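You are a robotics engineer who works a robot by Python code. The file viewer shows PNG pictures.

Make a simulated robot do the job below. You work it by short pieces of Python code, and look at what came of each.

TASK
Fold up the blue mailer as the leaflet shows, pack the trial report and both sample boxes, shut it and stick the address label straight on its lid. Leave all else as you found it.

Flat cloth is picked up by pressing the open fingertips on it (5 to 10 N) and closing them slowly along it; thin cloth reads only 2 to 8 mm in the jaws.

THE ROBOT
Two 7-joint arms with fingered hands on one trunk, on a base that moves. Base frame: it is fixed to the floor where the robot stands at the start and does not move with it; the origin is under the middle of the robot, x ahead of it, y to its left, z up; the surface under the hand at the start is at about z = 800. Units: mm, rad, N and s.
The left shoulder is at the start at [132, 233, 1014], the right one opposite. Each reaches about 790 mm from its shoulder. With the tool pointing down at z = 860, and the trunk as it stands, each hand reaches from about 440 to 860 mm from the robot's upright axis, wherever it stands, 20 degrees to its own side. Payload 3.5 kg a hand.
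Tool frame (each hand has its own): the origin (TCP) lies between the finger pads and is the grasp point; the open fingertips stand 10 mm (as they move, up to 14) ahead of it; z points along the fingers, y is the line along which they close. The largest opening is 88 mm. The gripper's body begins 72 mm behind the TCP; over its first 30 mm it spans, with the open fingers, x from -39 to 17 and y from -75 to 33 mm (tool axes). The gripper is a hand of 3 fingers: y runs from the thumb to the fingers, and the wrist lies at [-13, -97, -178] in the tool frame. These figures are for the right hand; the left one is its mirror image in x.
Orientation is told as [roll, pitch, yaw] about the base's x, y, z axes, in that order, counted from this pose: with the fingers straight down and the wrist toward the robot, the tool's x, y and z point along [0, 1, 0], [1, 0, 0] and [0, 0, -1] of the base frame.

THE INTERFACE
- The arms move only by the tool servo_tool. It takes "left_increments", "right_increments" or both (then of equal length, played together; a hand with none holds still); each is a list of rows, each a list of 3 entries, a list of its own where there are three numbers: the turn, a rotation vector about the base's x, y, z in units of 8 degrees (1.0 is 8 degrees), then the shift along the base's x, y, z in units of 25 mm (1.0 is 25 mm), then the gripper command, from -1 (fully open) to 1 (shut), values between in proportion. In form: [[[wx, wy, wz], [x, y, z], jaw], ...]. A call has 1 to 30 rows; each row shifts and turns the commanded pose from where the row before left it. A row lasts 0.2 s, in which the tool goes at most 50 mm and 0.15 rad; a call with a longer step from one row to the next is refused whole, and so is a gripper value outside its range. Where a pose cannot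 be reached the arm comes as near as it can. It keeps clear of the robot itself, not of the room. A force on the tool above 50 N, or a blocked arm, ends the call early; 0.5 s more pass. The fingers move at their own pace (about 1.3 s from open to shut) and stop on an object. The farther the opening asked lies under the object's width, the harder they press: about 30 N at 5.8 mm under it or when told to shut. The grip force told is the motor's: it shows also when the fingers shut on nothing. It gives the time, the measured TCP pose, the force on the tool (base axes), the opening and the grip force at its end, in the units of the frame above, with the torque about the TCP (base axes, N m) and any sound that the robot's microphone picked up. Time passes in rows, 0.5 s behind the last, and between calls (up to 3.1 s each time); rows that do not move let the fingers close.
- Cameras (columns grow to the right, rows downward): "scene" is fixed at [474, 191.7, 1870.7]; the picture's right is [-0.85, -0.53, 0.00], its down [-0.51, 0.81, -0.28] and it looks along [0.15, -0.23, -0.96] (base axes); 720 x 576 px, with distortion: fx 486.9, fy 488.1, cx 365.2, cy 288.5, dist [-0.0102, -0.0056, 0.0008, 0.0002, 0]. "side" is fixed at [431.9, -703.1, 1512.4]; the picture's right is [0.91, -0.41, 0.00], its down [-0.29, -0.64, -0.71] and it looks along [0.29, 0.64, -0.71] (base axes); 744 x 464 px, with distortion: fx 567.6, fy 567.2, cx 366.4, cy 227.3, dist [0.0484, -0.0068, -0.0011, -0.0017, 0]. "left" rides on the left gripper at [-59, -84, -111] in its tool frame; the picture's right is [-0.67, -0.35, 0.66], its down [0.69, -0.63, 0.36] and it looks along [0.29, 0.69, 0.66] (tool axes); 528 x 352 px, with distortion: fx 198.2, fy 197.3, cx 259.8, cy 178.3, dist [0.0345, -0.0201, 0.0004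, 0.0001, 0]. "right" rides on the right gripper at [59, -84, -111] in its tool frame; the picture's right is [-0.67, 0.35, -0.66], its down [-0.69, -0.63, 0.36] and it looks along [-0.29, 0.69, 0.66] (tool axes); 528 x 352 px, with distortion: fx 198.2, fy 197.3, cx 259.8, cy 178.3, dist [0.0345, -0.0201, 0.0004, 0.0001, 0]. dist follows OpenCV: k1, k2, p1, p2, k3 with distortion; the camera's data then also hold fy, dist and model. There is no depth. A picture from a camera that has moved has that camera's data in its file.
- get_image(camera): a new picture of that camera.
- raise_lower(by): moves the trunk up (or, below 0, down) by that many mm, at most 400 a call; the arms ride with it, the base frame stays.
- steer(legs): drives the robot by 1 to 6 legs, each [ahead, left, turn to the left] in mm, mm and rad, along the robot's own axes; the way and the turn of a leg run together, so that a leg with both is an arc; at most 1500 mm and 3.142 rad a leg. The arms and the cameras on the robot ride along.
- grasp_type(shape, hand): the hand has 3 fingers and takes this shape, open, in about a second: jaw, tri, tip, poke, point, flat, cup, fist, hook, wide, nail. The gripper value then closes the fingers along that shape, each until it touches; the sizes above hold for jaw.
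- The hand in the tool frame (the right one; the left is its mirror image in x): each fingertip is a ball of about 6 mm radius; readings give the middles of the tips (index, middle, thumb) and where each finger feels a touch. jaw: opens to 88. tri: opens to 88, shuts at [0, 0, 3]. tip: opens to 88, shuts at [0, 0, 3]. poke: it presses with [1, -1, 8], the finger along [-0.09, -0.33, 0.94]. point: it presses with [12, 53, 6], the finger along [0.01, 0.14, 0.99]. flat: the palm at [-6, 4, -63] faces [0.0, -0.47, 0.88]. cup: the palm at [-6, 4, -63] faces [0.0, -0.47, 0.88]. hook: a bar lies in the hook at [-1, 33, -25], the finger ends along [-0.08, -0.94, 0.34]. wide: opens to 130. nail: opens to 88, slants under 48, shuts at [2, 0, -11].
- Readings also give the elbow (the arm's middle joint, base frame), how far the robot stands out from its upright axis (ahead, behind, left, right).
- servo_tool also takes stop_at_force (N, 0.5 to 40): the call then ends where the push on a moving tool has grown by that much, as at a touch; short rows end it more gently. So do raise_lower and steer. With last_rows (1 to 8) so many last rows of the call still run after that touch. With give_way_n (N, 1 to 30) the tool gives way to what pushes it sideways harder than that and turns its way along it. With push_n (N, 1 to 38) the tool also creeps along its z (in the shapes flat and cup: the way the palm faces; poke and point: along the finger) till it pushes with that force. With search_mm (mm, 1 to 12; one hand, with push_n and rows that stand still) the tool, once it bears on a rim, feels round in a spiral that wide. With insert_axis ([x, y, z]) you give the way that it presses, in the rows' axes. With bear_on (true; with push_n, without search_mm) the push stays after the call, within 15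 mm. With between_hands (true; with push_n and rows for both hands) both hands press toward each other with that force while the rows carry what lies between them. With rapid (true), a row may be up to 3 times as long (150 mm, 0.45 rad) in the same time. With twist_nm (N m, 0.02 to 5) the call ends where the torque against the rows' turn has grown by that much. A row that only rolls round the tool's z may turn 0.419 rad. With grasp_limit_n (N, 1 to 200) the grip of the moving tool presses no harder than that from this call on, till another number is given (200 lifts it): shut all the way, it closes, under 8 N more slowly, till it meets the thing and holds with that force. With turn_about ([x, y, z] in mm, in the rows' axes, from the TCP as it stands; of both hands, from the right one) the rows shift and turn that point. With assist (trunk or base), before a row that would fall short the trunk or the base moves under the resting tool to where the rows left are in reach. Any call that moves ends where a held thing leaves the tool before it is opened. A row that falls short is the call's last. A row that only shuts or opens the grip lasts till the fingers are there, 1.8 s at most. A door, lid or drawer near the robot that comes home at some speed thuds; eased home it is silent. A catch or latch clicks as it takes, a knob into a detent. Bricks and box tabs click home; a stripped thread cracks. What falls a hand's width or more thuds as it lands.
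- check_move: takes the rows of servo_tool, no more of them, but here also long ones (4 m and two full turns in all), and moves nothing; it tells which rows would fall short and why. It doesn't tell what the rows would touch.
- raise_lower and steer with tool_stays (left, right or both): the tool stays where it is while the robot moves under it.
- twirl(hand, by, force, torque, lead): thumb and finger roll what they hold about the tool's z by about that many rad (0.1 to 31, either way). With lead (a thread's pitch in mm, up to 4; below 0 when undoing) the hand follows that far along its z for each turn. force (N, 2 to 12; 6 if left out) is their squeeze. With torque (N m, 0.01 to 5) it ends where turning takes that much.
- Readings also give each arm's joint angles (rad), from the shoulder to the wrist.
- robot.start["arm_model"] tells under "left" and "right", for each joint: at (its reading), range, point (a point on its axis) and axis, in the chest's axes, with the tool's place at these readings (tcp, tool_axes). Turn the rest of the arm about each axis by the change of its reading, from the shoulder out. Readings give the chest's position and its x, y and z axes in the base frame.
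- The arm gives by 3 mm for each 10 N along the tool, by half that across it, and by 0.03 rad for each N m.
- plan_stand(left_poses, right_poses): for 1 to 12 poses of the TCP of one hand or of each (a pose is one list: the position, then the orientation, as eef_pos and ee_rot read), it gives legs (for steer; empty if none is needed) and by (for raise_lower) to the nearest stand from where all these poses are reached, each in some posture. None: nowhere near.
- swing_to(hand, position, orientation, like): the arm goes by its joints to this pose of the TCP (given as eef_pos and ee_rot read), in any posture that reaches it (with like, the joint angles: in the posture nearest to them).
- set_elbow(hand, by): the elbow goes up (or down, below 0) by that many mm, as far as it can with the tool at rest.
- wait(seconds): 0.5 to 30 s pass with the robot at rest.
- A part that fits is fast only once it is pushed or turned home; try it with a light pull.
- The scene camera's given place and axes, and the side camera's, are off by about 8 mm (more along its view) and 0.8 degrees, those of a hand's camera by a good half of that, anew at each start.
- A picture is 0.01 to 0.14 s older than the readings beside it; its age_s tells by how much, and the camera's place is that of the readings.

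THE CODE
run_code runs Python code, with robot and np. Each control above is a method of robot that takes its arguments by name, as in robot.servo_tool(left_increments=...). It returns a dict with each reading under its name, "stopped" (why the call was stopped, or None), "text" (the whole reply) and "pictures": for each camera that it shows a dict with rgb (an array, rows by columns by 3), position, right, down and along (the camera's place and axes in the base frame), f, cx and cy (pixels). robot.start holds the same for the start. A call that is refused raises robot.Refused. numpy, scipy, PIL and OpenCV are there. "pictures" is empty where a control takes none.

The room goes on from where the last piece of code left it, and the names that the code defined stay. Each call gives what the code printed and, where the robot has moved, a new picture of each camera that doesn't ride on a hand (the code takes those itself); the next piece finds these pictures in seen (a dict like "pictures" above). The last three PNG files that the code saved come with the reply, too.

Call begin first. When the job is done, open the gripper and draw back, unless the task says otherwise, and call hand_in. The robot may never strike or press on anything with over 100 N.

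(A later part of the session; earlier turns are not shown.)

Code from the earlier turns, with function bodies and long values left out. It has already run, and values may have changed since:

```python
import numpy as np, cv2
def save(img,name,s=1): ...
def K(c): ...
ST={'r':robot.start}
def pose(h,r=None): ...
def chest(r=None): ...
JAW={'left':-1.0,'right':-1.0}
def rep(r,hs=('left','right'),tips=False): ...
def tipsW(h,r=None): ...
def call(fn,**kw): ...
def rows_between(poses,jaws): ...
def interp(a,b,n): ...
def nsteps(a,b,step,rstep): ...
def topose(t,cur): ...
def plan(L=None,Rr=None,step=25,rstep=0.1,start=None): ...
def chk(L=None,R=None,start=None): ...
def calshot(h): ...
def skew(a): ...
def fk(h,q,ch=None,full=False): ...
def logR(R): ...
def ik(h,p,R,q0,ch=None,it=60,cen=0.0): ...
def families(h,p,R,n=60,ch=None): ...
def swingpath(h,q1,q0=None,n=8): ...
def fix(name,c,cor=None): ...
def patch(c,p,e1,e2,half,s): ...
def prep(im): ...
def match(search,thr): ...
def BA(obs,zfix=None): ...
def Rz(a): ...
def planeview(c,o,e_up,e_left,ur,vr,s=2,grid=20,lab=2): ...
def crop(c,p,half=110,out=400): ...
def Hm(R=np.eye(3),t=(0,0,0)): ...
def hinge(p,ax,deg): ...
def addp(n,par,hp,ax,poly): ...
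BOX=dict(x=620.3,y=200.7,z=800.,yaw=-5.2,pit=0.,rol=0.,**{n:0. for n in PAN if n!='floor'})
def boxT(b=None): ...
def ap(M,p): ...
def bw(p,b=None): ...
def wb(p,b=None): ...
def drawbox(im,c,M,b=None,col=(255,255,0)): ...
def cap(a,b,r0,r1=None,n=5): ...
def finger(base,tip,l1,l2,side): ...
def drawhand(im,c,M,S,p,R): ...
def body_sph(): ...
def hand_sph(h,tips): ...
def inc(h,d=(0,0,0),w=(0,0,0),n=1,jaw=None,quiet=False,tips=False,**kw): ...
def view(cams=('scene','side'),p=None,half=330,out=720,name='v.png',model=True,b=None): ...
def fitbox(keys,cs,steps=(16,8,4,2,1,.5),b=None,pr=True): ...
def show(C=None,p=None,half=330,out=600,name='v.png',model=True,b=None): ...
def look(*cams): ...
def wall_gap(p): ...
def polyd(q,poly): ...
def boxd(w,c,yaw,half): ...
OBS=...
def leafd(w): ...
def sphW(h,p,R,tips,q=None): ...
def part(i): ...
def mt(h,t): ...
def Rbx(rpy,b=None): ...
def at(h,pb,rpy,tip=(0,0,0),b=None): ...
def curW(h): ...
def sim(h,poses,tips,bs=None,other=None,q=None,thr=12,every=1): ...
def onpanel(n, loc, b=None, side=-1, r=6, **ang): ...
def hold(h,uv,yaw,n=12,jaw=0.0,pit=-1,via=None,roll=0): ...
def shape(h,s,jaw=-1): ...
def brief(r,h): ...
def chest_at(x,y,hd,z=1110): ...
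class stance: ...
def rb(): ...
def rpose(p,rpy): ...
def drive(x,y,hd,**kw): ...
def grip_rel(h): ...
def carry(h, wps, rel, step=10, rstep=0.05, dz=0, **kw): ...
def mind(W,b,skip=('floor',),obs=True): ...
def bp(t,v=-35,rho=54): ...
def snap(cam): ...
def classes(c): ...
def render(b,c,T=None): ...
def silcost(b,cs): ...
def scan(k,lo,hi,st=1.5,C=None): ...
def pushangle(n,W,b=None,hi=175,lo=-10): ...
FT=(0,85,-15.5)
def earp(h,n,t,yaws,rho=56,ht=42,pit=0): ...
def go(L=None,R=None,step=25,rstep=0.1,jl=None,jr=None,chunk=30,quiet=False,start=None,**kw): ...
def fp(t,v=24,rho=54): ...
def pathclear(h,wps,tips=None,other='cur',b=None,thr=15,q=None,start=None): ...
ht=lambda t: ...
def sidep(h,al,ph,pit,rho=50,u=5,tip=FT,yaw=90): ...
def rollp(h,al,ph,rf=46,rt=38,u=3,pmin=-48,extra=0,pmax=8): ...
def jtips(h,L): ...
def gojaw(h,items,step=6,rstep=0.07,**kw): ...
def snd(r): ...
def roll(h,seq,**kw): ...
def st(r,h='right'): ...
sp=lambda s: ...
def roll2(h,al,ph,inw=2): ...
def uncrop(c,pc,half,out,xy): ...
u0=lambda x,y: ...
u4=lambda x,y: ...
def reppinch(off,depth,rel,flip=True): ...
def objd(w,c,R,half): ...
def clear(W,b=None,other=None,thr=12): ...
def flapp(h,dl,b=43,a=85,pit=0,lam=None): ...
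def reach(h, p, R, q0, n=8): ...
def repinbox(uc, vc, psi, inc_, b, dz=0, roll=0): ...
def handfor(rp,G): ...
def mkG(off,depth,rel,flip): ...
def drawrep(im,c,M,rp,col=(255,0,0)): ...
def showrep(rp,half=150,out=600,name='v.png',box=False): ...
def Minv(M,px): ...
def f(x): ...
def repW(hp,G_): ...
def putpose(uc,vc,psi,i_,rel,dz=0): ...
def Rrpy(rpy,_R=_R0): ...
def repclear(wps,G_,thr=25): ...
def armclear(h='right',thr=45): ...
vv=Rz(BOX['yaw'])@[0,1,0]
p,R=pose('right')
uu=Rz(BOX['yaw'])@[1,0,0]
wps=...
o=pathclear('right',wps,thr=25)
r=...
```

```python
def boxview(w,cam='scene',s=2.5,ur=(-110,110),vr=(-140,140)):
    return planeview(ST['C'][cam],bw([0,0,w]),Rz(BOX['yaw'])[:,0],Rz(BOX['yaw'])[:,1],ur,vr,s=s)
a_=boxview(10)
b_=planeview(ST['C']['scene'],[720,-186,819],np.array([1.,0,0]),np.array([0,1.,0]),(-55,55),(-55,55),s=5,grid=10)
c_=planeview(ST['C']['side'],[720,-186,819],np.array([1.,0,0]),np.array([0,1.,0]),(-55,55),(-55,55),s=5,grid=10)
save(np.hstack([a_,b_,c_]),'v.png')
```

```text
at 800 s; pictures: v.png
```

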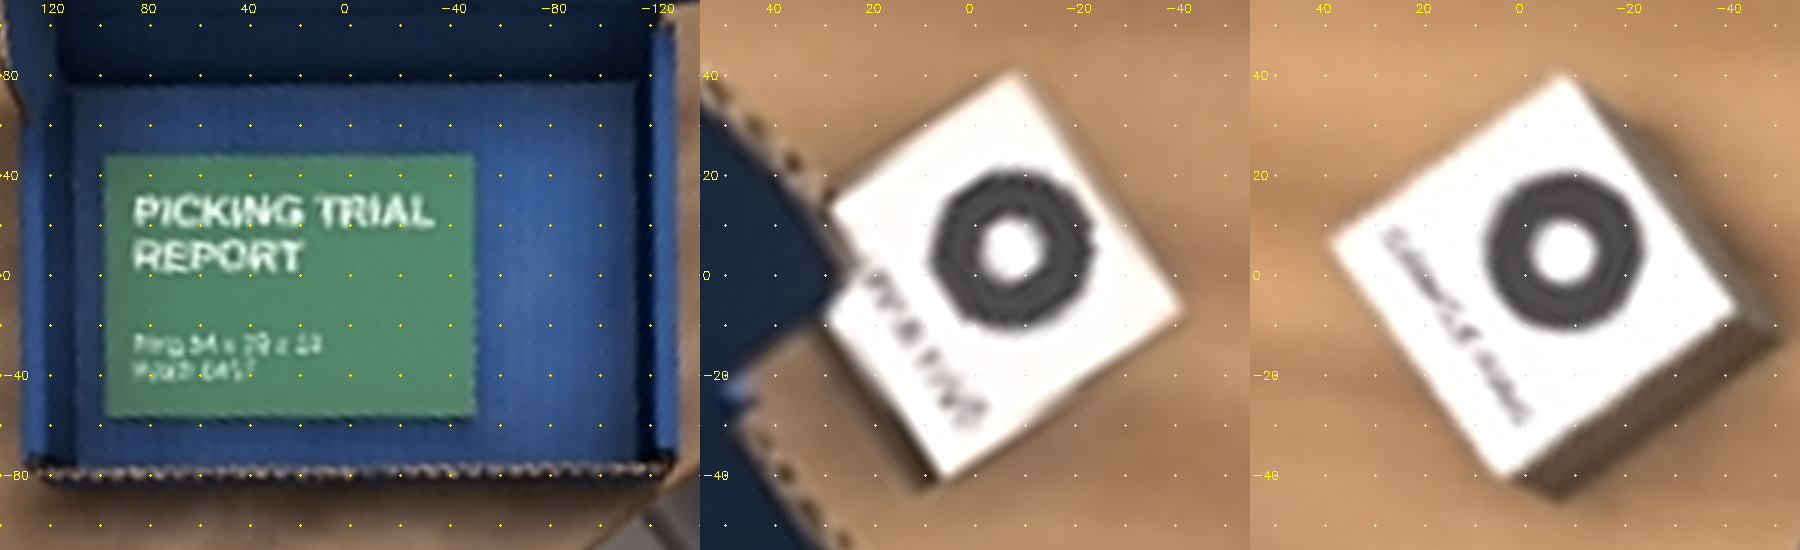

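```python
LID0=1
OBS['white']=(np.array([720,-187,809.5]),35,np.array([29,29,9.5]))
viaL=[at('left',(-60,60,200),(0,0,10)),at('left',(-8,45,125),(0,-1,3))]
pathclear('left',viaL+[at('left',(-4,45,18),(0,-1,3))],tips=jtips('left',80),thr=20)
r=shape('right','flat')
p0=flapp('right',-25)[0]
viaR=[at('right',(80,-225,235),(0,0,80),FT),at('right',(115,-215,210),(0,0,100),FT),at('right',(130,-195,175),(0,0,114),FT),p0]
print(np.round([wb(t) for t in tipsW('right')]))
pathclear('right',viaR,thr=20)
seq=[flapp('right',d) for d in (-25,5,35,62,88,112,124)]
Wl=sphW('left',*at('left',(-4,45,18),(0,-1,3)),jtips('left',80))
sim('right',[s_[0] for s_ in seq],ST['r']['right_fingertips'],bs=[dict(lid=s_[1]+3,Dr=max(0,d)) for s_,d in zip(seq,(0,0,28,65,100,128,138))],other=Wl)
print(clear(Wl,dict(BOX,lid=28),None,20))
chk(R=viaR+[s_[0] for s_ in seq]);
```

```text
left path: {'floor': (6, 'thumb', '24/24'), 'table': (9, 'thumb', '24/24')} joint (0.76, 5)  gap 229
[[ 153. -260.  277.]
 [ 173. -260.  272.]
 [ 111. -282.  295.]]
right path: {'Dr': (11, 'idx', '19/19')} joint (0.14, 4)  
0 [ 612. -192.  944.]  j6:0.53 elb [ 436. -416.  918.] {}
1 [ 586. -180.  946.]  j6:0.52 elb [ 432. -418.  913.] {'Dr': 'idx-5'}
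2 [ 550. -145.  939.]  j4:0.51 elb [ 423. -402.  902.] {'Dr': 'idx-2'}
3 [ 544. -124.  938.]  j4:0.50 elb [ 421. -387.  902.] {'Dr': 'mid3'}
4 [ 553. -110.  944.]  j6:0.53 elb [ 427. -373.  909.] {'Dr': 'mid3'}
5 [564. -97. 950.]  j6:0.50 elb [ 432. -358.  918.] {'Dr': 'mid1'}
6 [572. -91. 951.]  j6:0.49 elb [ 434. -351.  923.] {'Dr': 'mid-2'}
{'floor': 'thumb6', 'table': 'thumb9'}
every row is in reach
right fingertips at the last pose, as now bent (base frame): [[624.0, -31.0, 970.0], [642.0, -40.0, 965.0], [578.0, -32.0, 989.0]]
at 801 s; pictures: scene, side
```

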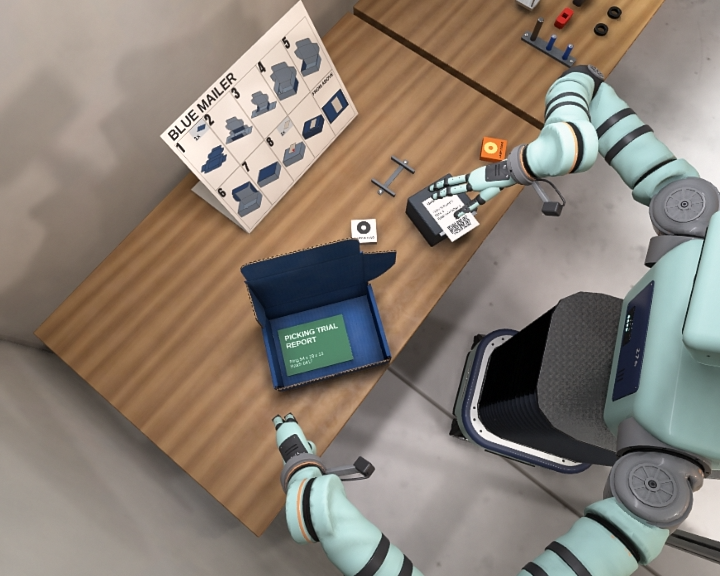

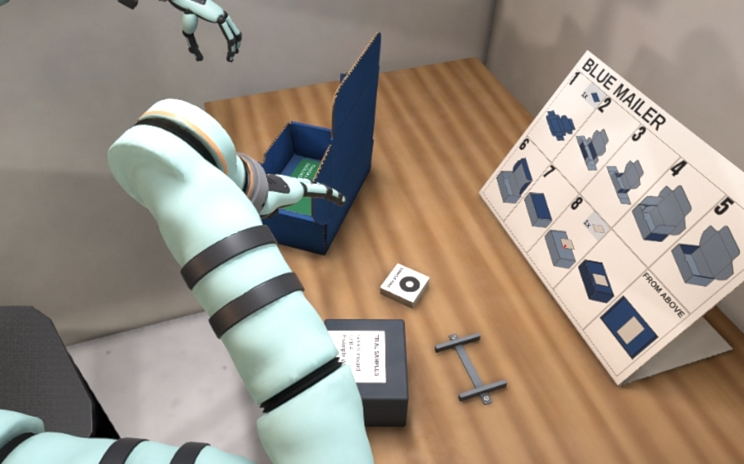

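```python
r=hold('left',(-4,45),3,n=20,jaw=-0.55,via=viaL)
r=go(R=viaR,step=20); print(armclear(),r['right_joint angles'])
if r['right_elbow'][2]<1000: r=call('set_elbow',hand='right',by=float(1020-r['right_elbow'][2])); rep(r,('right',)); print(armclear())
for d in (-10,5,20,35,50):
    r=go(R=flapp('right',d)[0],step=6,quiet=True); print(d,brief(r,'right'),np.round(r['right_elbow']))
    if r['bad']: break
BOX.update(lid=26,Dr=42)
look('scene','side','right'); fitbox(['lid','Dr','x','y','yaw'],ST['C'],steps=(4,2,1,.5)); show()
```

```text
L [680.9 108.9 819. ] [  0.3  -0.9 -39.8] F [-1.2  0.8 20.7] w 67.8 g 0.0 elb [ 325.  197. 1031.] gap 356
   tips [[707.7, 79.1, 815.5], [717.3, 90.4, 816.9], [649.6, 136.2, 816.6]]
  > left_touch: [-, [6.7, 40.3, 9.3], [-1.9, -48.0, 8.4]]
R [ 613.  -190.6  946.1] [-0.1  0.3 71.3] F [-0.2 -0.3 -0.2] w 0.0 g 0.0 elb [ 432. -411.  923.] 
  > left_touch: [[-7.8, 37.0, 10.4], -, [-3.2, -43.4, 8.9]]
{'lid': 'mid33', 'Dr': 'idx9', 'disp': 'arm43'} [0.939, 0.356, -0.023, 1.766, 1.731, -2.34, 0.536]
R [ 613.2 -190.8  945.7] [-0.2  0.3 71.3] F [ 0.1  0.1 -0.6] w 0.0 g 0.1 elb [ 465. -518. 1012.] 
  > left_touch: [-, [7.3, 38.8, 10.5], [-3.0, -42.9, 9.3]]
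{'lid': 'mid33', 'Dr': 'idx9'}
-10 F [ 0.3 -0.5  0.3]  [ 464. -520. 1014.]
5 F [ 1.6  0.3 -0.4]  [[13.4, 86.5, -19.1], -, -] [ 463. -518. 1016.]
20 F [ 0.6 -0.7  0. ]  [[12.7, 87.3, -20.0], -, -] [ 463. -509. 1013.]
35 F [ 3.3 -0.3  0.4]  [[13.5, 86.7, -19.4], -, -] [ 468. -500. 1011.]
50 F [ 3.2 -3.9 -0.2]  [[14.3, 87.4, -19.3], -, -] [ 473. -485. 1017.]
{'x': 647.4, 'y': 80.2, 'z': 800.0, 'yaw': -42.5, 'F': 85.5, 'B': 85.5, 'lid': 26.0, 'eFl': 89.5, 'eBl': 90.0, 'Sl': 89.0, 'Pl': 90.0, 'Il': 90.0, 'Dl': 92.5, 'eFr': 88.5, 'eBr': 90.0, 'Sr': 90.5, 'Pr': 90.0, 'Ir': 90.0, 'Dr': 53.5}
at 821 s; pictures: scene, side, v.png
```

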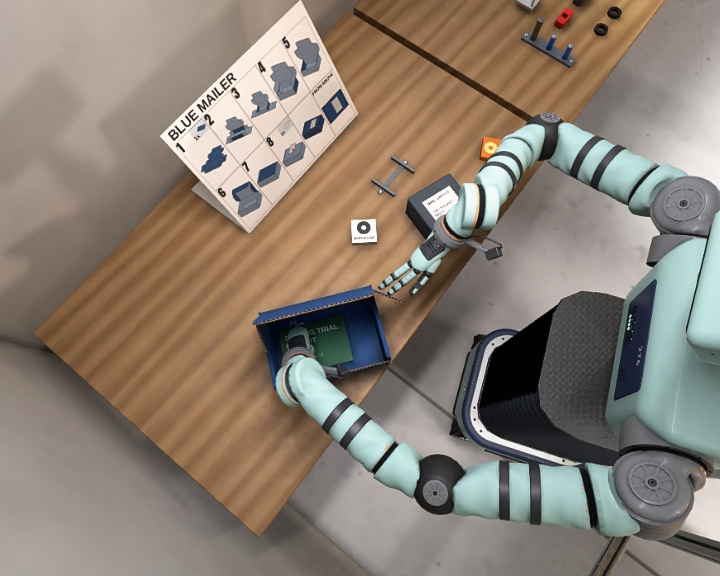

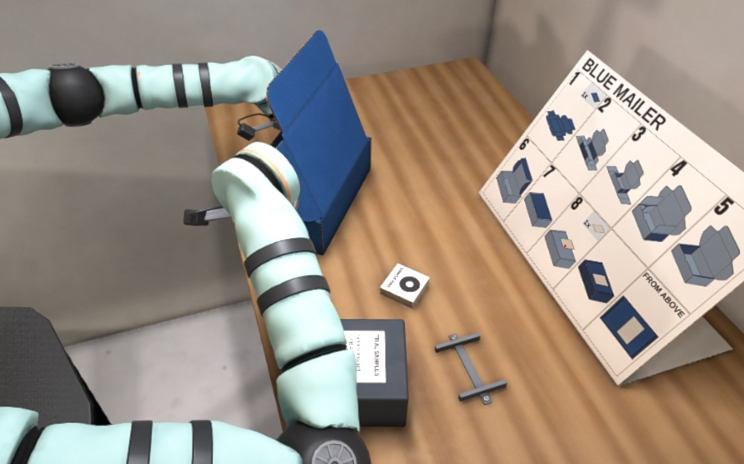

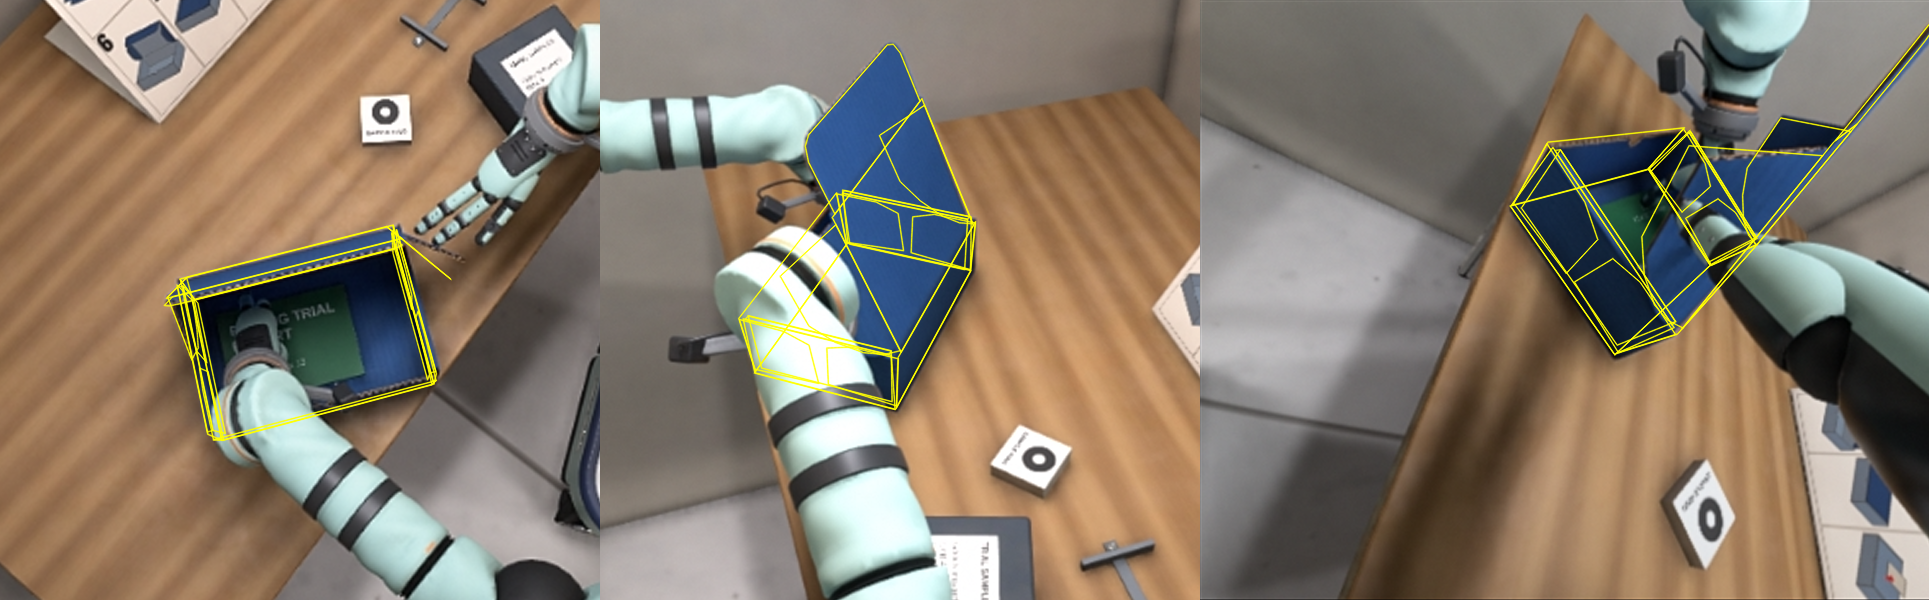

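```python
BOX.update(x=651.5,y=74.5,yaw=-42.5)
for d in (62,75,88,100,110,120):
    r=go(R=flapp('right',d)[0],step=6,quiet=True); print(d,brief(r,'right'),np.round(r['right_elbow']))
    if r['bad']: break
BOX.update(lid=-2,Dr=136)
look('scene','side','right'); fitbox(['lid'],ST['C'],steps=(4,2,1,.5)); show(name='a.png')
r=go(R=[flapp('right',d,lam=np.interp(d,[70,100,120],[4,2,-5]))[0] for d in (110,100,85,70,55)],step=6)
BOX.update(lid=0,Dr=90)
look('scene','side','right'); fitbox(['lid','Dr'],ST['C'],steps=(4,2,1,.5)); show()
```

```text
62 F [ 2.3 -3.5  0.6]  [[14.1, 88.5, -22.7], -, -] [ 474. -481. 1014.]
75 F [ 3.1 -6.8  1.9]  [[13.9, 86.5, -19.8], -, -] [ 478. -477. 1015.]
88 F [ 2.7 -6.5  1.8]  [[12.9, 86.4, -21.1], -, -] [ 482. -464. 1023.]
100 F [ 0.3 -5.5  1.8]  [[15.1, 86.3, -18.9], -, -] [ 486. -454. 1028.]
110 F [ 0.7 -9.9  2.8]  [[14.2, 82.9, -15.0], -, [40.4, 48.7, -32.6]] [ 488. -450. 1034.]
120 F [  2.9 -10.7  -0.9]  [[11.6, 85.9, -18.7], -, [38.1, 53.5, -40.6]] [ 490. -438. 1036.]
{'x': 651.5, 'y': 74.5, 'z': 800.0, 'yaw': -42.5, 'F': 85.5, 'B': 85.5, 'lid': 28.0, 'eFl': 89.5, 'eBl': 90.0, 'Sl': 89.0, 'Pl': 90.0, 'Il': 90.0, 'Dl': 92.5, 'eFr': 88.5, 'eBr': 90.0, 'Sr': 90.5, 'Pr': 90.0, 'Ir': 90.0, 'Dr': 136.0}
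R [ 556.7 -139.6  947.2] [-0.6 -0.1 61.5] F [ 0.1 -0.2  0.4] w 80.7 g 0.1 elb [ 475. -494. 1023.] 
  > left_touch: [-, [7.4, 38.1, 9.0], [4.4, -45.9, 7.4]]
  > right_touch: [[14.0, 84.6, -17.5], -, -]
{'x': 651.5, 'y': 74.5, 'z': 800.0, 'yaw': -42.5, 'F': 85.5, 'B': 85.5, 'lid': 22.0, 'eFl': 89.5, 'eBl': 90.0, 'Sl': 89.0, 'Pl': 90.0, 'Il': 90.0, 'Dl': 92.5, 'eFr': 88.5, 'eBr': 90.0, 'Sr': 90.5, 'Pr': 90.0, 'Ir': 90.0, 'Dr': 94.5}
at 830 s; pictures: scene, side, a.png, v.png
```

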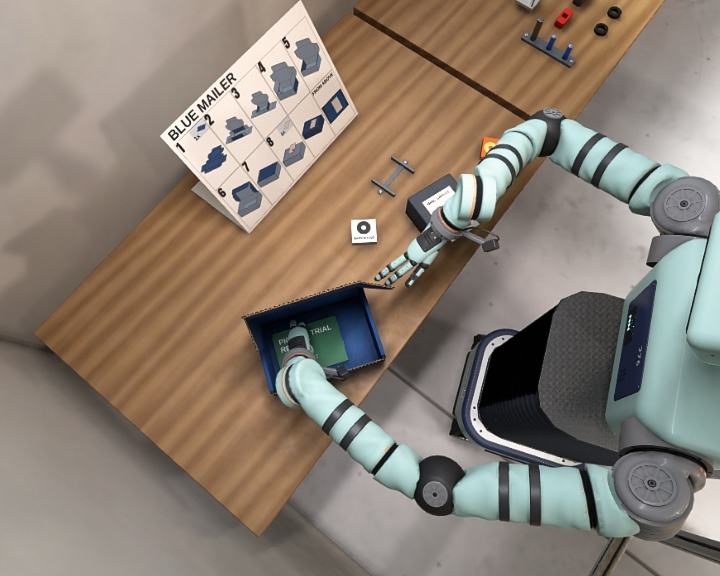

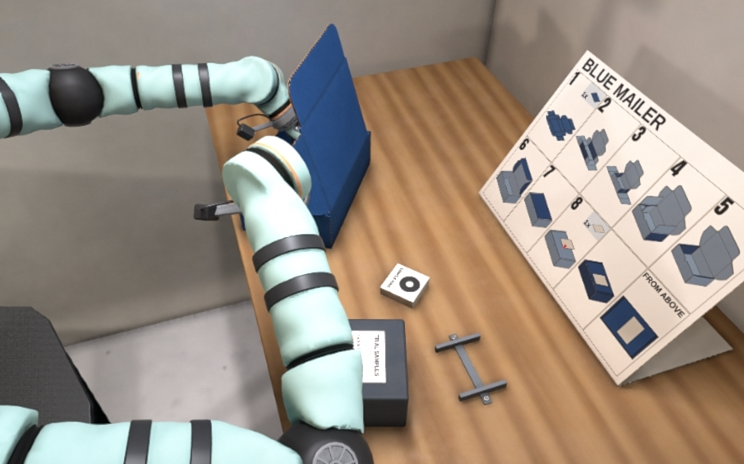

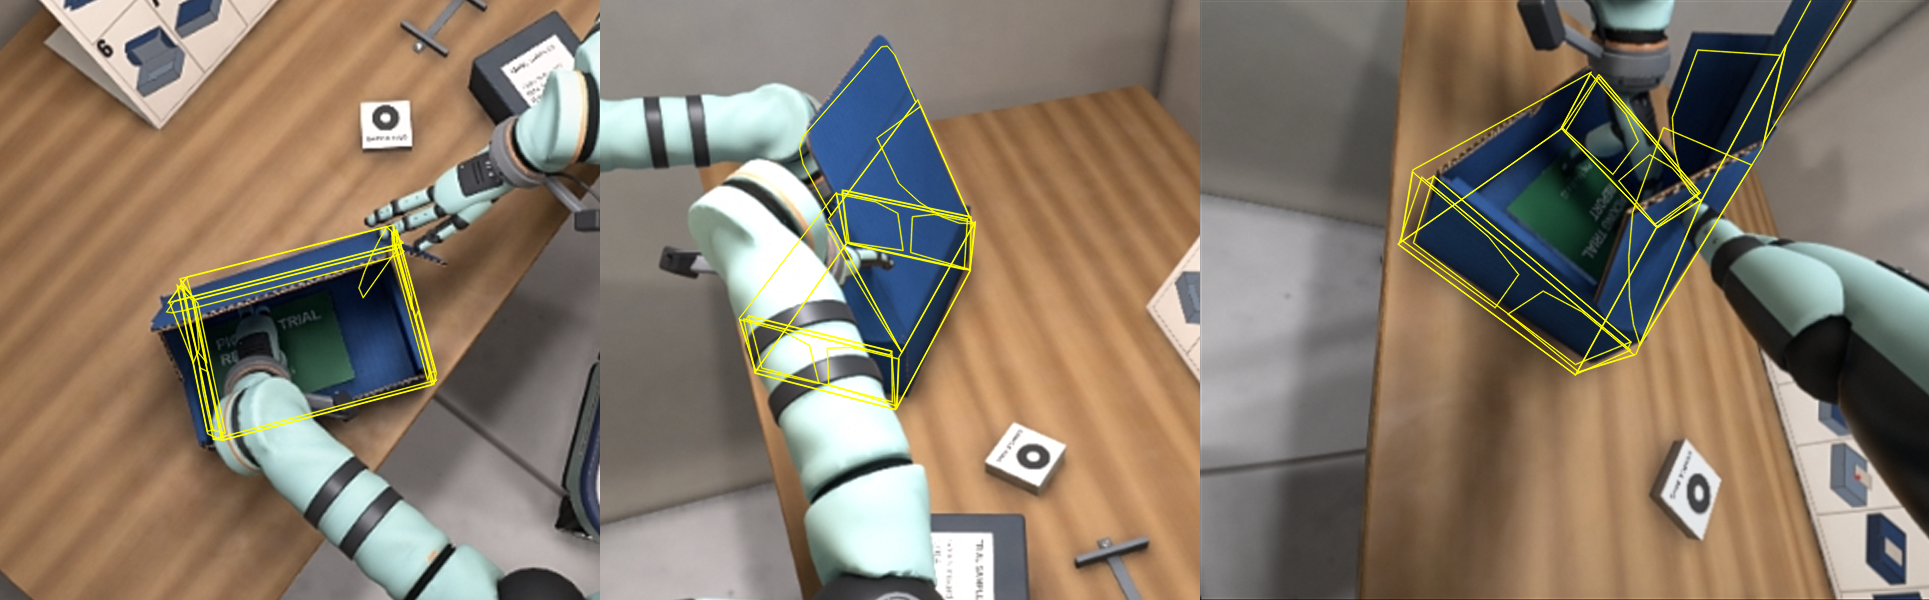

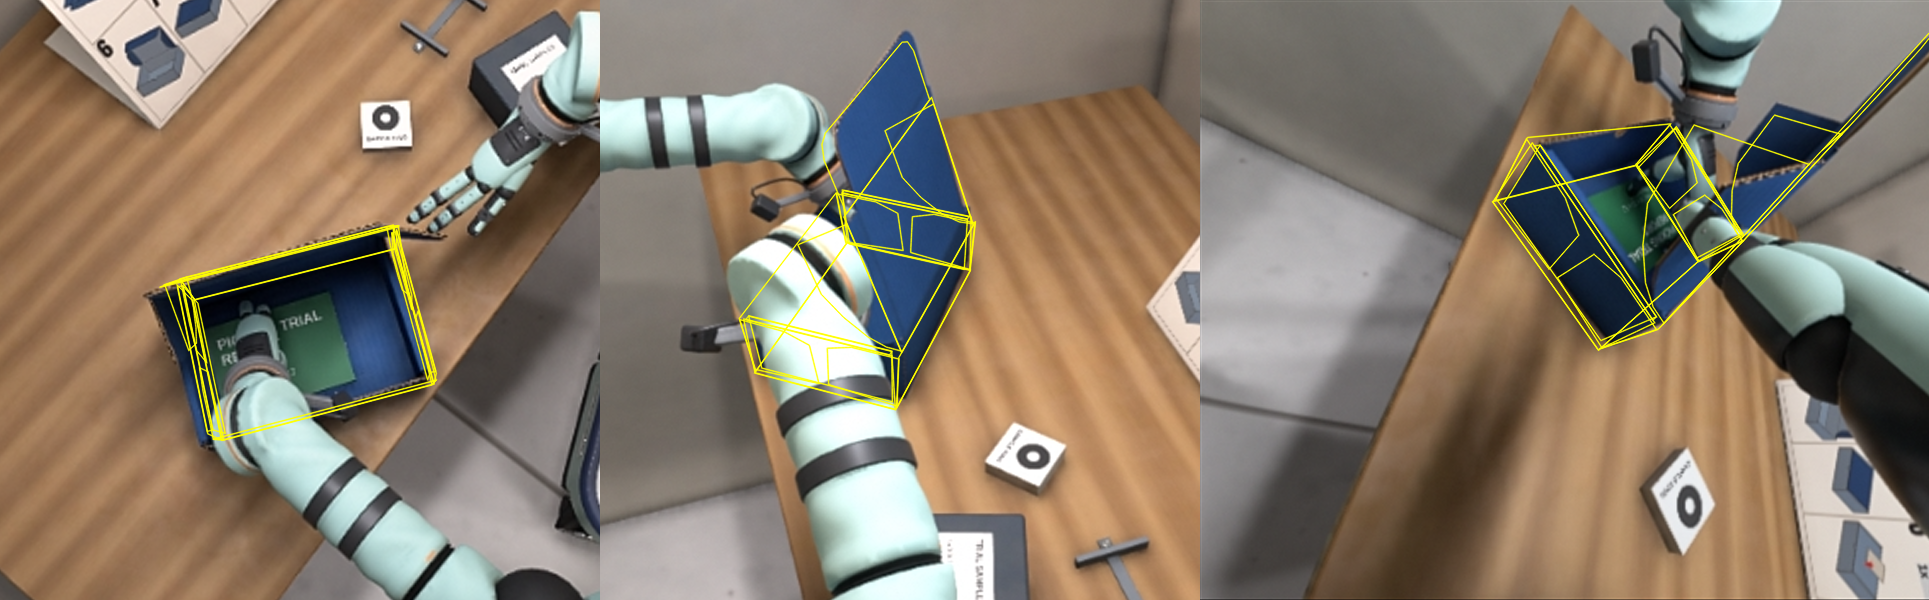

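```python
BOX.update(x=661,y=85,lid=20,Dr=20)
r=go(R=[flapp('right',d,lam=l)[0] for d,l in ((25,5),(0,0),(-15,0))],step=8)
BOX.update(lid=5)
look('scene','side','right'); fitbox(['lid','Dr','x','y','yaw'],ST['C'],steps=(8,4,2,1,.5)); show(half=250); print(brief(r,'left'),wb(pose('left')[0]).round())
```

```text
R [ 615.8 -180.1  941.8] [ 0.3  0.1 71.7] F [-0.1  0.1 -0.2] w 80.7 g 0.1 elb [ 467. -510. 1016.] 
  > left_touch: [-, [7.4, 37.4, 9.1], [3.6, -45.6, 7.9]]
{'x': 653.5, 'y': 92.0, 'z': 800.0, 'yaw': -40.4, 'F': 85.5, 'B': 85.5, 'lid': 17.0, 'eFl': 89.5, 'eBl': 90.0, 'Sl': 89.0, 'Pl': 90.0, 'Il': 90.0, 'Dl': 92.5, 'eFr': 88.5, 'eBr': 90.0, 'Sr': 90.5, 'Pr': 90.0, 'Ir': 90.0, 'Dr': 18.5}
F [ 0.9  1.8 21. ]  [-, [7.4, 37.4, 9.1], [3.6, -45.6, 7.9]] [ 9. 32. 19.]
at 833 s; pictures: scene, side, v.png
```

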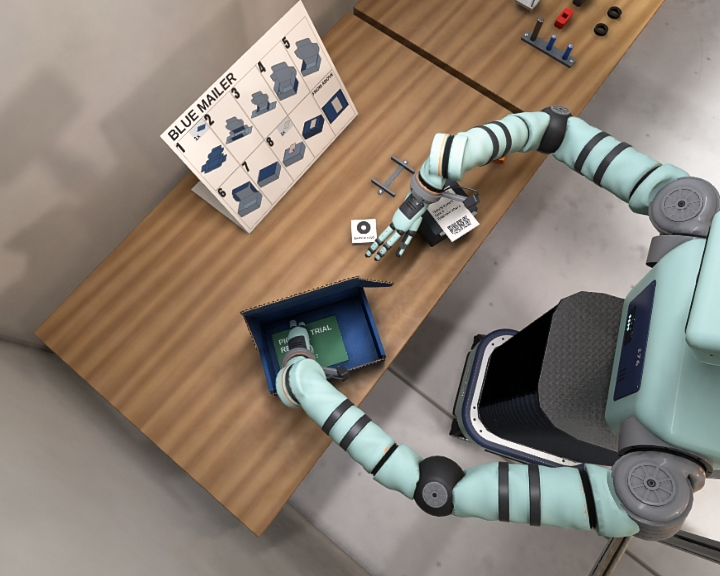

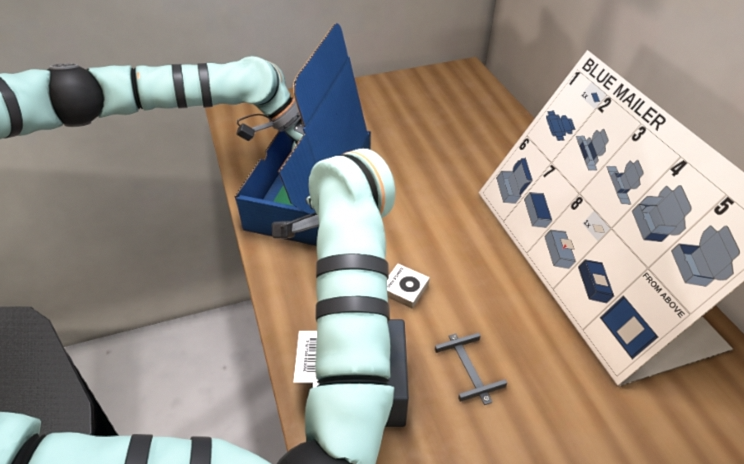

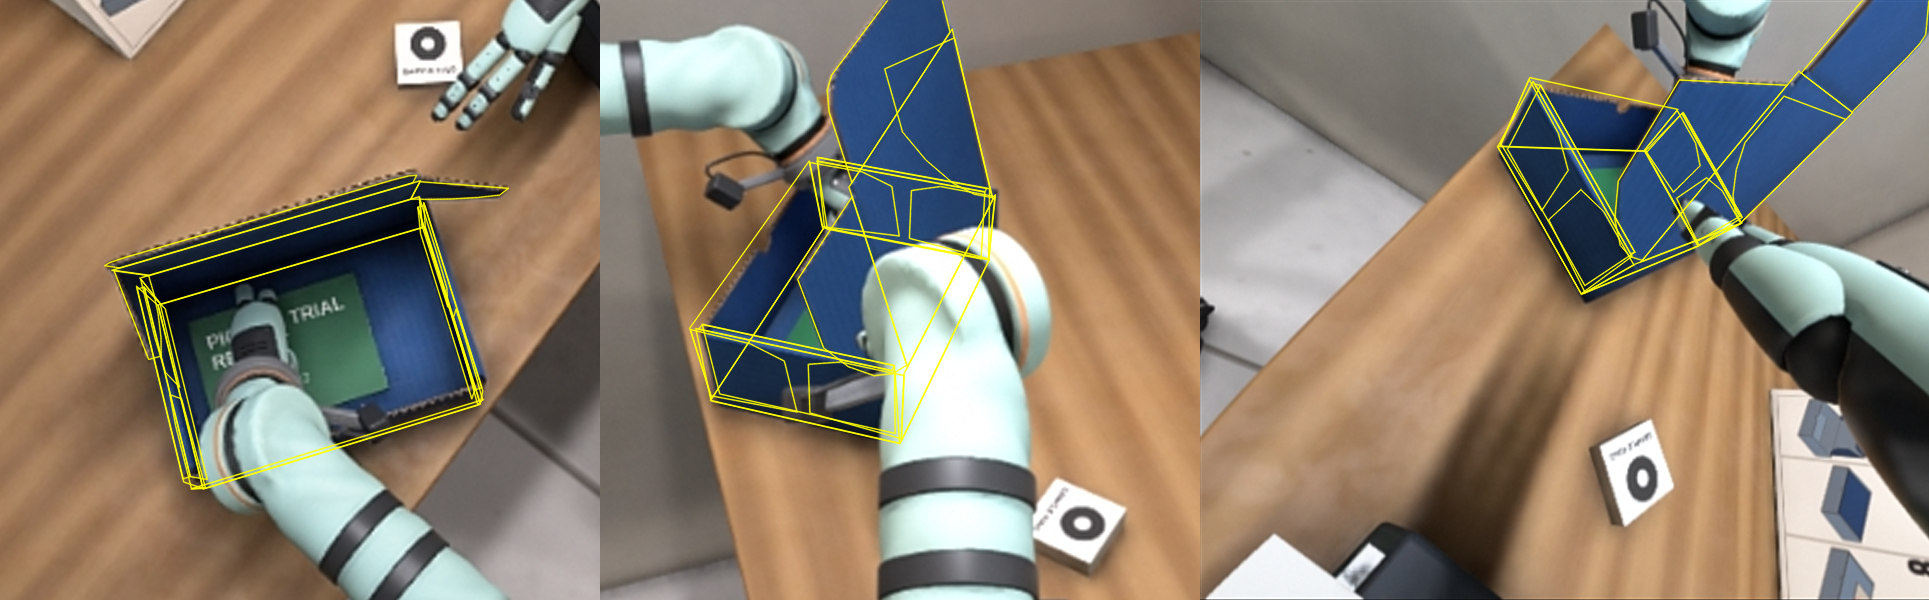

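```python
look('scene','side','right','left')
def refit(keys,starts,steps=(4,2,1,.5)):
    res=[]
    for s0 in starts:
        b=dict(BOX); 
        for k,v in s0.items():
            if k=='du': b['x']+=v*np.cos(np.radians(b['yaw'])); b['y']+=v*np.sin(np.radians(b['yaw']))
            elif k=='dv': b['x']-=v*np.sin(np.radians(b['yaw'])); b['y']+=v*np.cos(np.radians(b['yaw']))
            else: b[k]+=v
        fitbox(keys,ST['C'],steps=steps,b=b,pr=False); res.append((silcost(b,list(ST['C'].values())),b))
        print(round(res[-1][0]),{k:round(float(b[k]),1) for k in dict.fromkeys(k.lstrip('-') for kk in keys for k in (kk if isinstance(kk,tuple) else (kk,)))})
    BOX.update(min(res,key=lambda t:t[0])[1])
refit(['lid','Dr','x','y','yaw','B'],[{},{'du':6,'lid':2},{'du':12,'lid':4},{'du':9,'lid':3,'yaw':-2}])
show(half=250)
```

```text
-217225 {'lid': 18.0, 'Dr': 20.5, 'x': 660.0, 'y': 86.0, 'yaw': -41.1, 'B': 86.5}
-218339 {'lid': 19.5, 'Dr': 26.0, 'x': 659.6, 'y': 86.1, 'yaw': -39.9, 'B': 85.5}
-218316 {'lid': 19.5, 'Dr': 30.5, 'x': 660.1, 'y': 86.7, 'yaw': -39.9, 'B': 85.5}
-217871 {'lid': 19.5, 'Dr': 24.0, 'x': 659.9, 'y': 86.2, 'yaw': -40.4, 'B': 85.5}
at 833 s; pictures: v.png
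```

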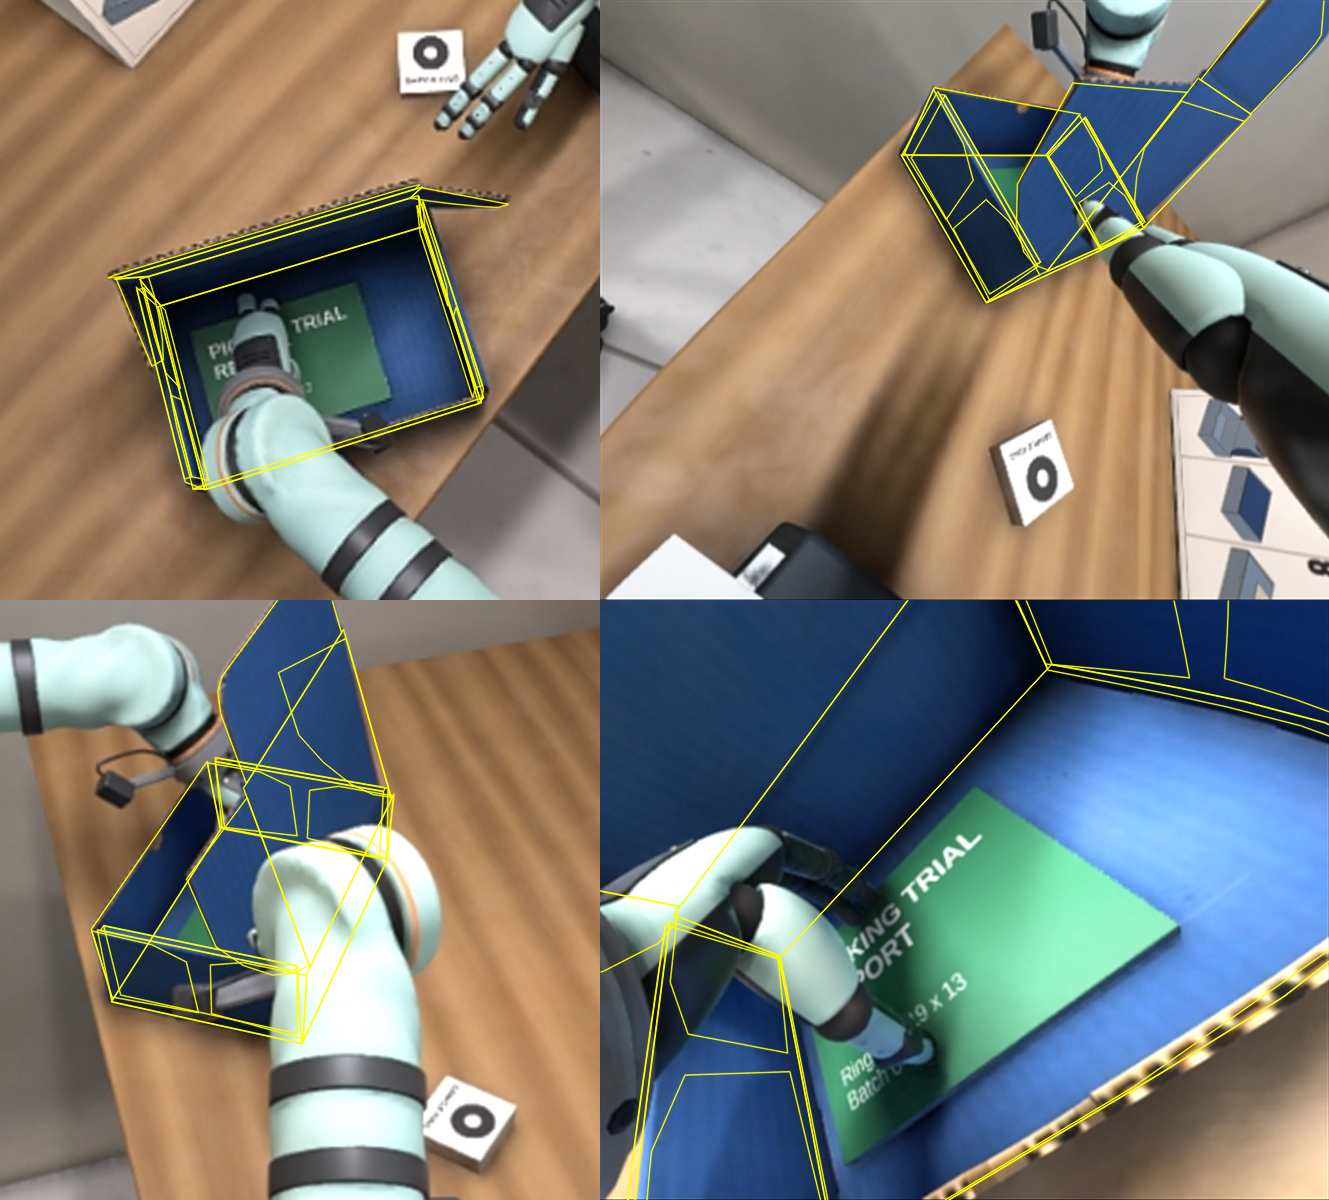

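```python
BOX.update(lid=19,Dr=25)
def lidp(l,a=145,v=-55,yaw=40,side=1,r=6,pit=0): return at('right',onpanel('lid',(156+a,v),side=side,r=r,lid=l),(0,pit,yaw),FT)
wps=[at('right',(90,-225,200),(0,0,100),FT),at('right',(20,-215,235),(0,0,75),FT),at('right',(-10,-90,235),(0,0,45),FT),lidp(30)]
pathclear('right',wps,thr=25)
seq=[lidp(l) for l in (19,5,-8,-18)]
sim('right',seq,ST['r']['right_fingertips'],bs=[dict(lid=l) for l in (19,5,-8,-18)],other=curW('left'),thr=25)
chk(R=wps+seq);
```

```text
right path: {'lid': (19, 'mid', '30/30'), 'tuck': (21, 'mid', '30/30')} joint (0.19, 4)  
0 [573.  16. 999.]  j6:0.57 elb [ 478. -277. 1114.] {'lid': 'mid-8', 'tuck': 'mid-7'}
1 [ 599.   -6. 1006.]  j6:0.59 elb [ 486. -297. 1112.] {'lid': 'mid-6', 'tuck': 'mid-3'}
2 [ 624.  -27. 1004.]  j6:0.64 elb [ 492. -315. 1107.] {'lid': 'mid-7', 'tuck': 'mid-3'}
3 [643. -43. 998.]  j6:0.69 elb [ 495. -329. 1100.] {'lid': 'mid-7', 'tuck': 'mid-2'}
every row is in reach
right fingertips at the last pose, as now bent (base frame): [[724.0, -33.0, 1020.0], [732.0, -52.0, 1015.0], [690.0, -9.0, 1038.0]]
at 833 s; pictures: scene, side
```

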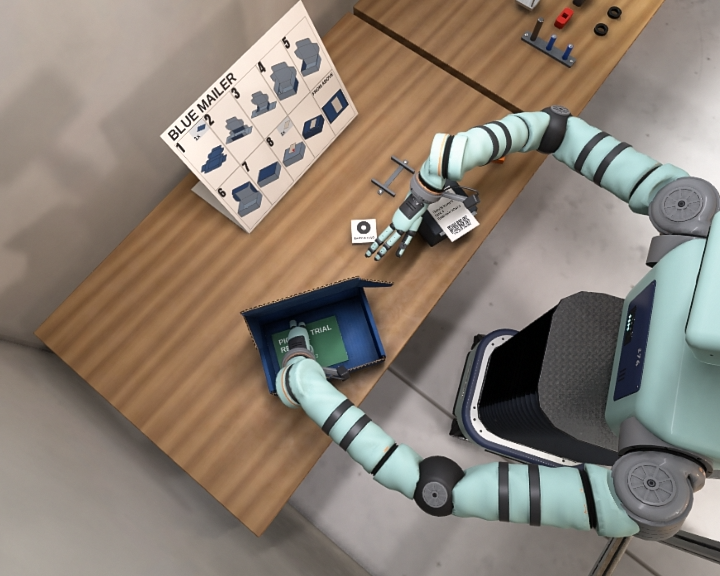

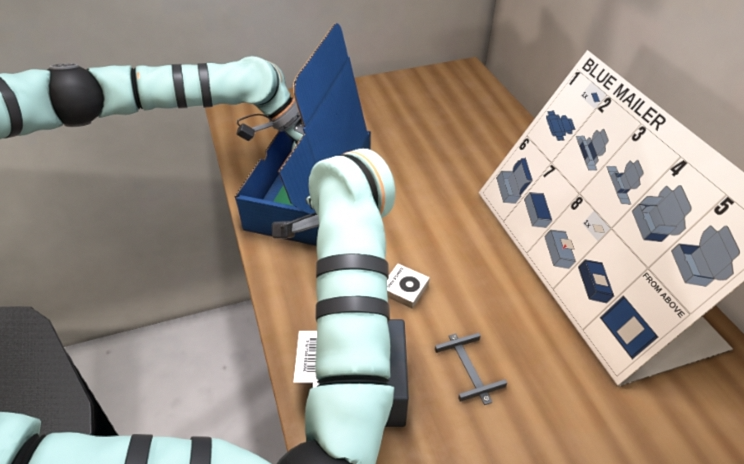

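```python
wps[-1]=lidp(28,a=128,r=12)
r=go(R=wps,step=20,quiet=True)
for l in (15,5,-5,-15):
    r=go(R=lidp(l,a=128,r=12),step=8,quiet=True); print(l,brief(r,'right'))
    if r['bad']: break
BOX.update(lid=-15); look('scene','side','right'); fitbox(['lid','Dr'],ST['C'],steps=(4,2,1,.5))
r=go(R=[lidp(0,a=128,r=12),lidp(22,a=135,r=12)],step=10,quiet=True)
BOX.update(lid=-3); look('scene','side','right'); refit(['lid','Dr','x','y','yaw'],[{},{'lid':-5}]); show(half=270)
```

```text
15 F [-0.4 -1.  -0.4]  [-, [-12.4, 94.4, -15.2], -]
5 F [-1.2  0.3  0.2]  [-, [-12.1, 94.9, -14.6], -]
-5 F [-1.3  0.3 -0.1]  [-, [-13.3, 96.7, -16.6], -]
-15 F [-1.4 -0.8 -0.1]  [-, [-12.2, 95.9, -15.4], -]
{'x': 659.6, 'y': 86.1, 'z': 800.0, 'yaw': -39.9, 'F': 85.5, 'B': 85.5, 'lid': -15.5, 'eFl': 89.5, 'eBl': 90.0, 'Sl': 89.0, 'Pl': 90.0, 'Il': 90.0, 'Dl': 92.5, 'eFr': 88.5, 'eBr': 90.0, 'Sr': 90.5, 'Pr': 90.0, 'Ir': 90.0, 'Dr': 20.5}
-218193 {'lid': -2.5, 'Dr': 23.0, 'x': 659.6, 'y': 84.6, 'yaw': -39.4}
-218193 {'lid': -2.5, 'Dr': 23.0, 'x': 659.6, 'y': 84.6, 'yaw': -39.4}
at 846 s; pictures: scene, side, v.png
```

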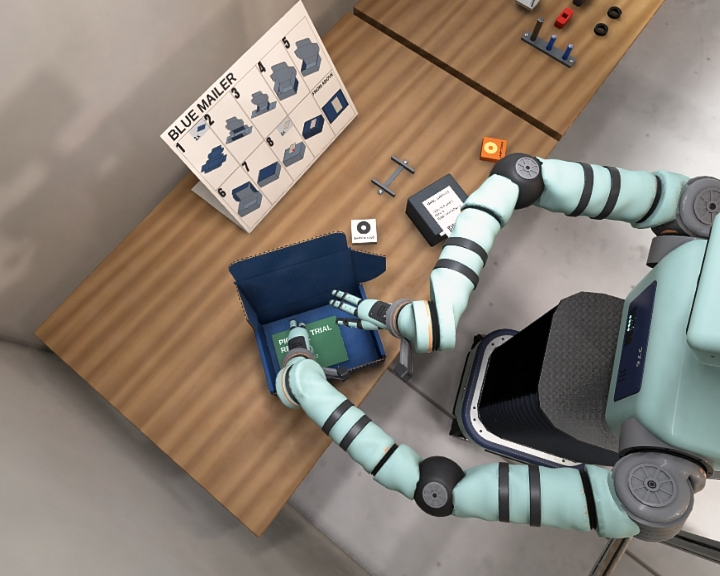

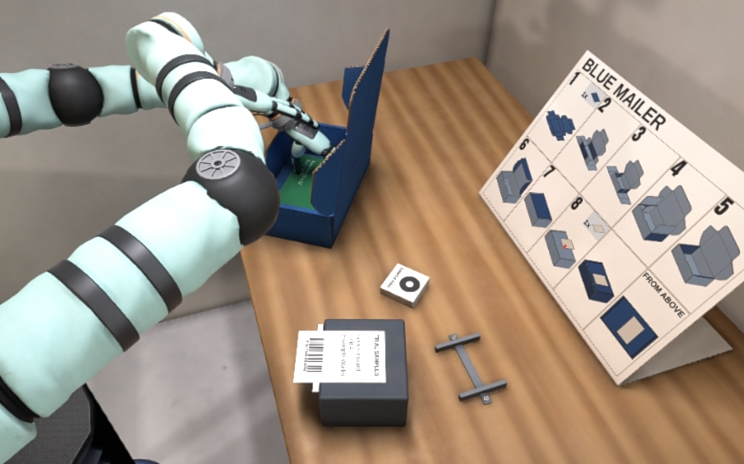

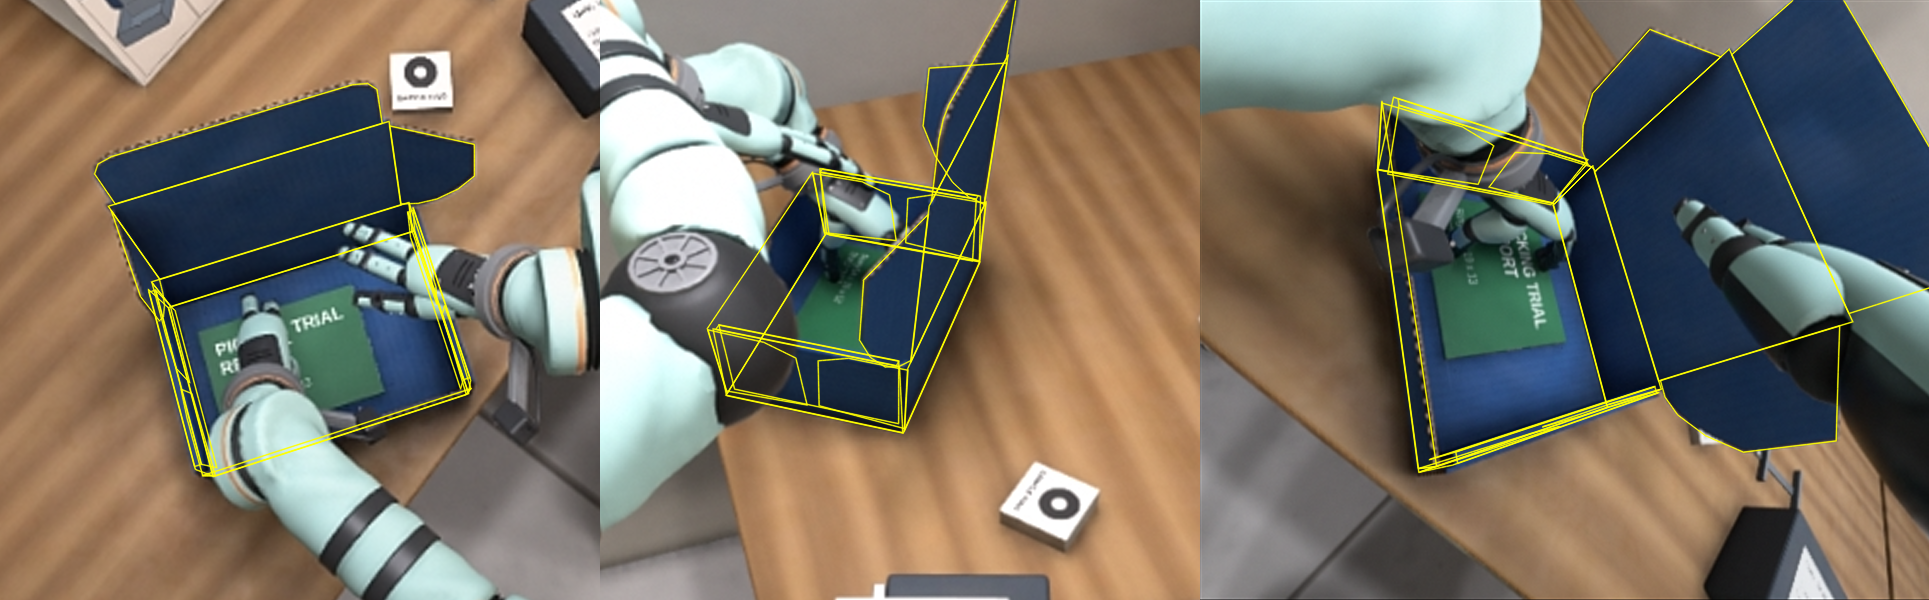

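```python
LID0=-2.5
def fr_(d): return flapp('right',d,a=np.interp(d,[85,110],[60,78]),b=44,lam=np.interp(d,[10,25,40,55,70,85,100,120],[0,4,10,12,10,6,2,-3]))[0]
wps=[at('right',(-5,-110,235),(0,0,50),FT),at('right',(20,-215,225),(0,0,75),FT),at('right',(95,-215,185),(0,0,100),FT),at('right',(120,-190,150),(0,0,112),FT),fr_(-5)]
o=pathclear('right',wps,thr=22)
if min(v[0] for v in o.values())>5:
    r=go(R=wps,step=20); print(armclear())
    for d in (10,25,40,52):
        r=go(R=fr_(d),step=5,quiet=True); print(d,brief(r,'right'),np.round(r['right_elbow']))
        if r['bad'] or np.linalg.norm(r['right_force'])>6.5: break
    BOX.update(lid=14,Dr=48); look('scene','side','right'); refit(['lid','Dr'],[{},{'Dr':10}]); show(half=250)
```

```text
right path: {'Dr': (15, 'idx', '32/32')} joint (0.18, 4)  
R [ 620.7 -183.6  917.8] [ 0.   0.2 74.7] F [ 0.7 -0.3 -0.3] w 80.7 g 0.2 elb [ 466. -517. 1013.] 
  > left_touch: [-, [7.4, 37.0, 8.8], [3.1, -47.2, 8.2]]
{'lid': 'mid33', 'Dr': 'idx15'}
10 F [-0.7 -0.4  0.2]  [ 461. -517. 1016.]
25 F [0.2 0.2 0. ]  [[13.1, 85.4, -17.7], -, -] [ 466. -509. 1010.]
40 F [ 1.1 -1.4 -0.5]  [[13.5, 87.0, -21.9], -, -] [ 467. -504. 1007.]
52 F [ 0.9 -2.8 -0.4]  [[14.0, 88.5, -21.4], [-6.1, 94.8, -14.1], -] [ 470. -494. 1011.]
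-137953 {'lid': 8.5, 'Dr': 58.0}
-137953 {'lid': 8.5, 'Dr': 58.0}
at 856 s; pictures: scene, side, v.png
```

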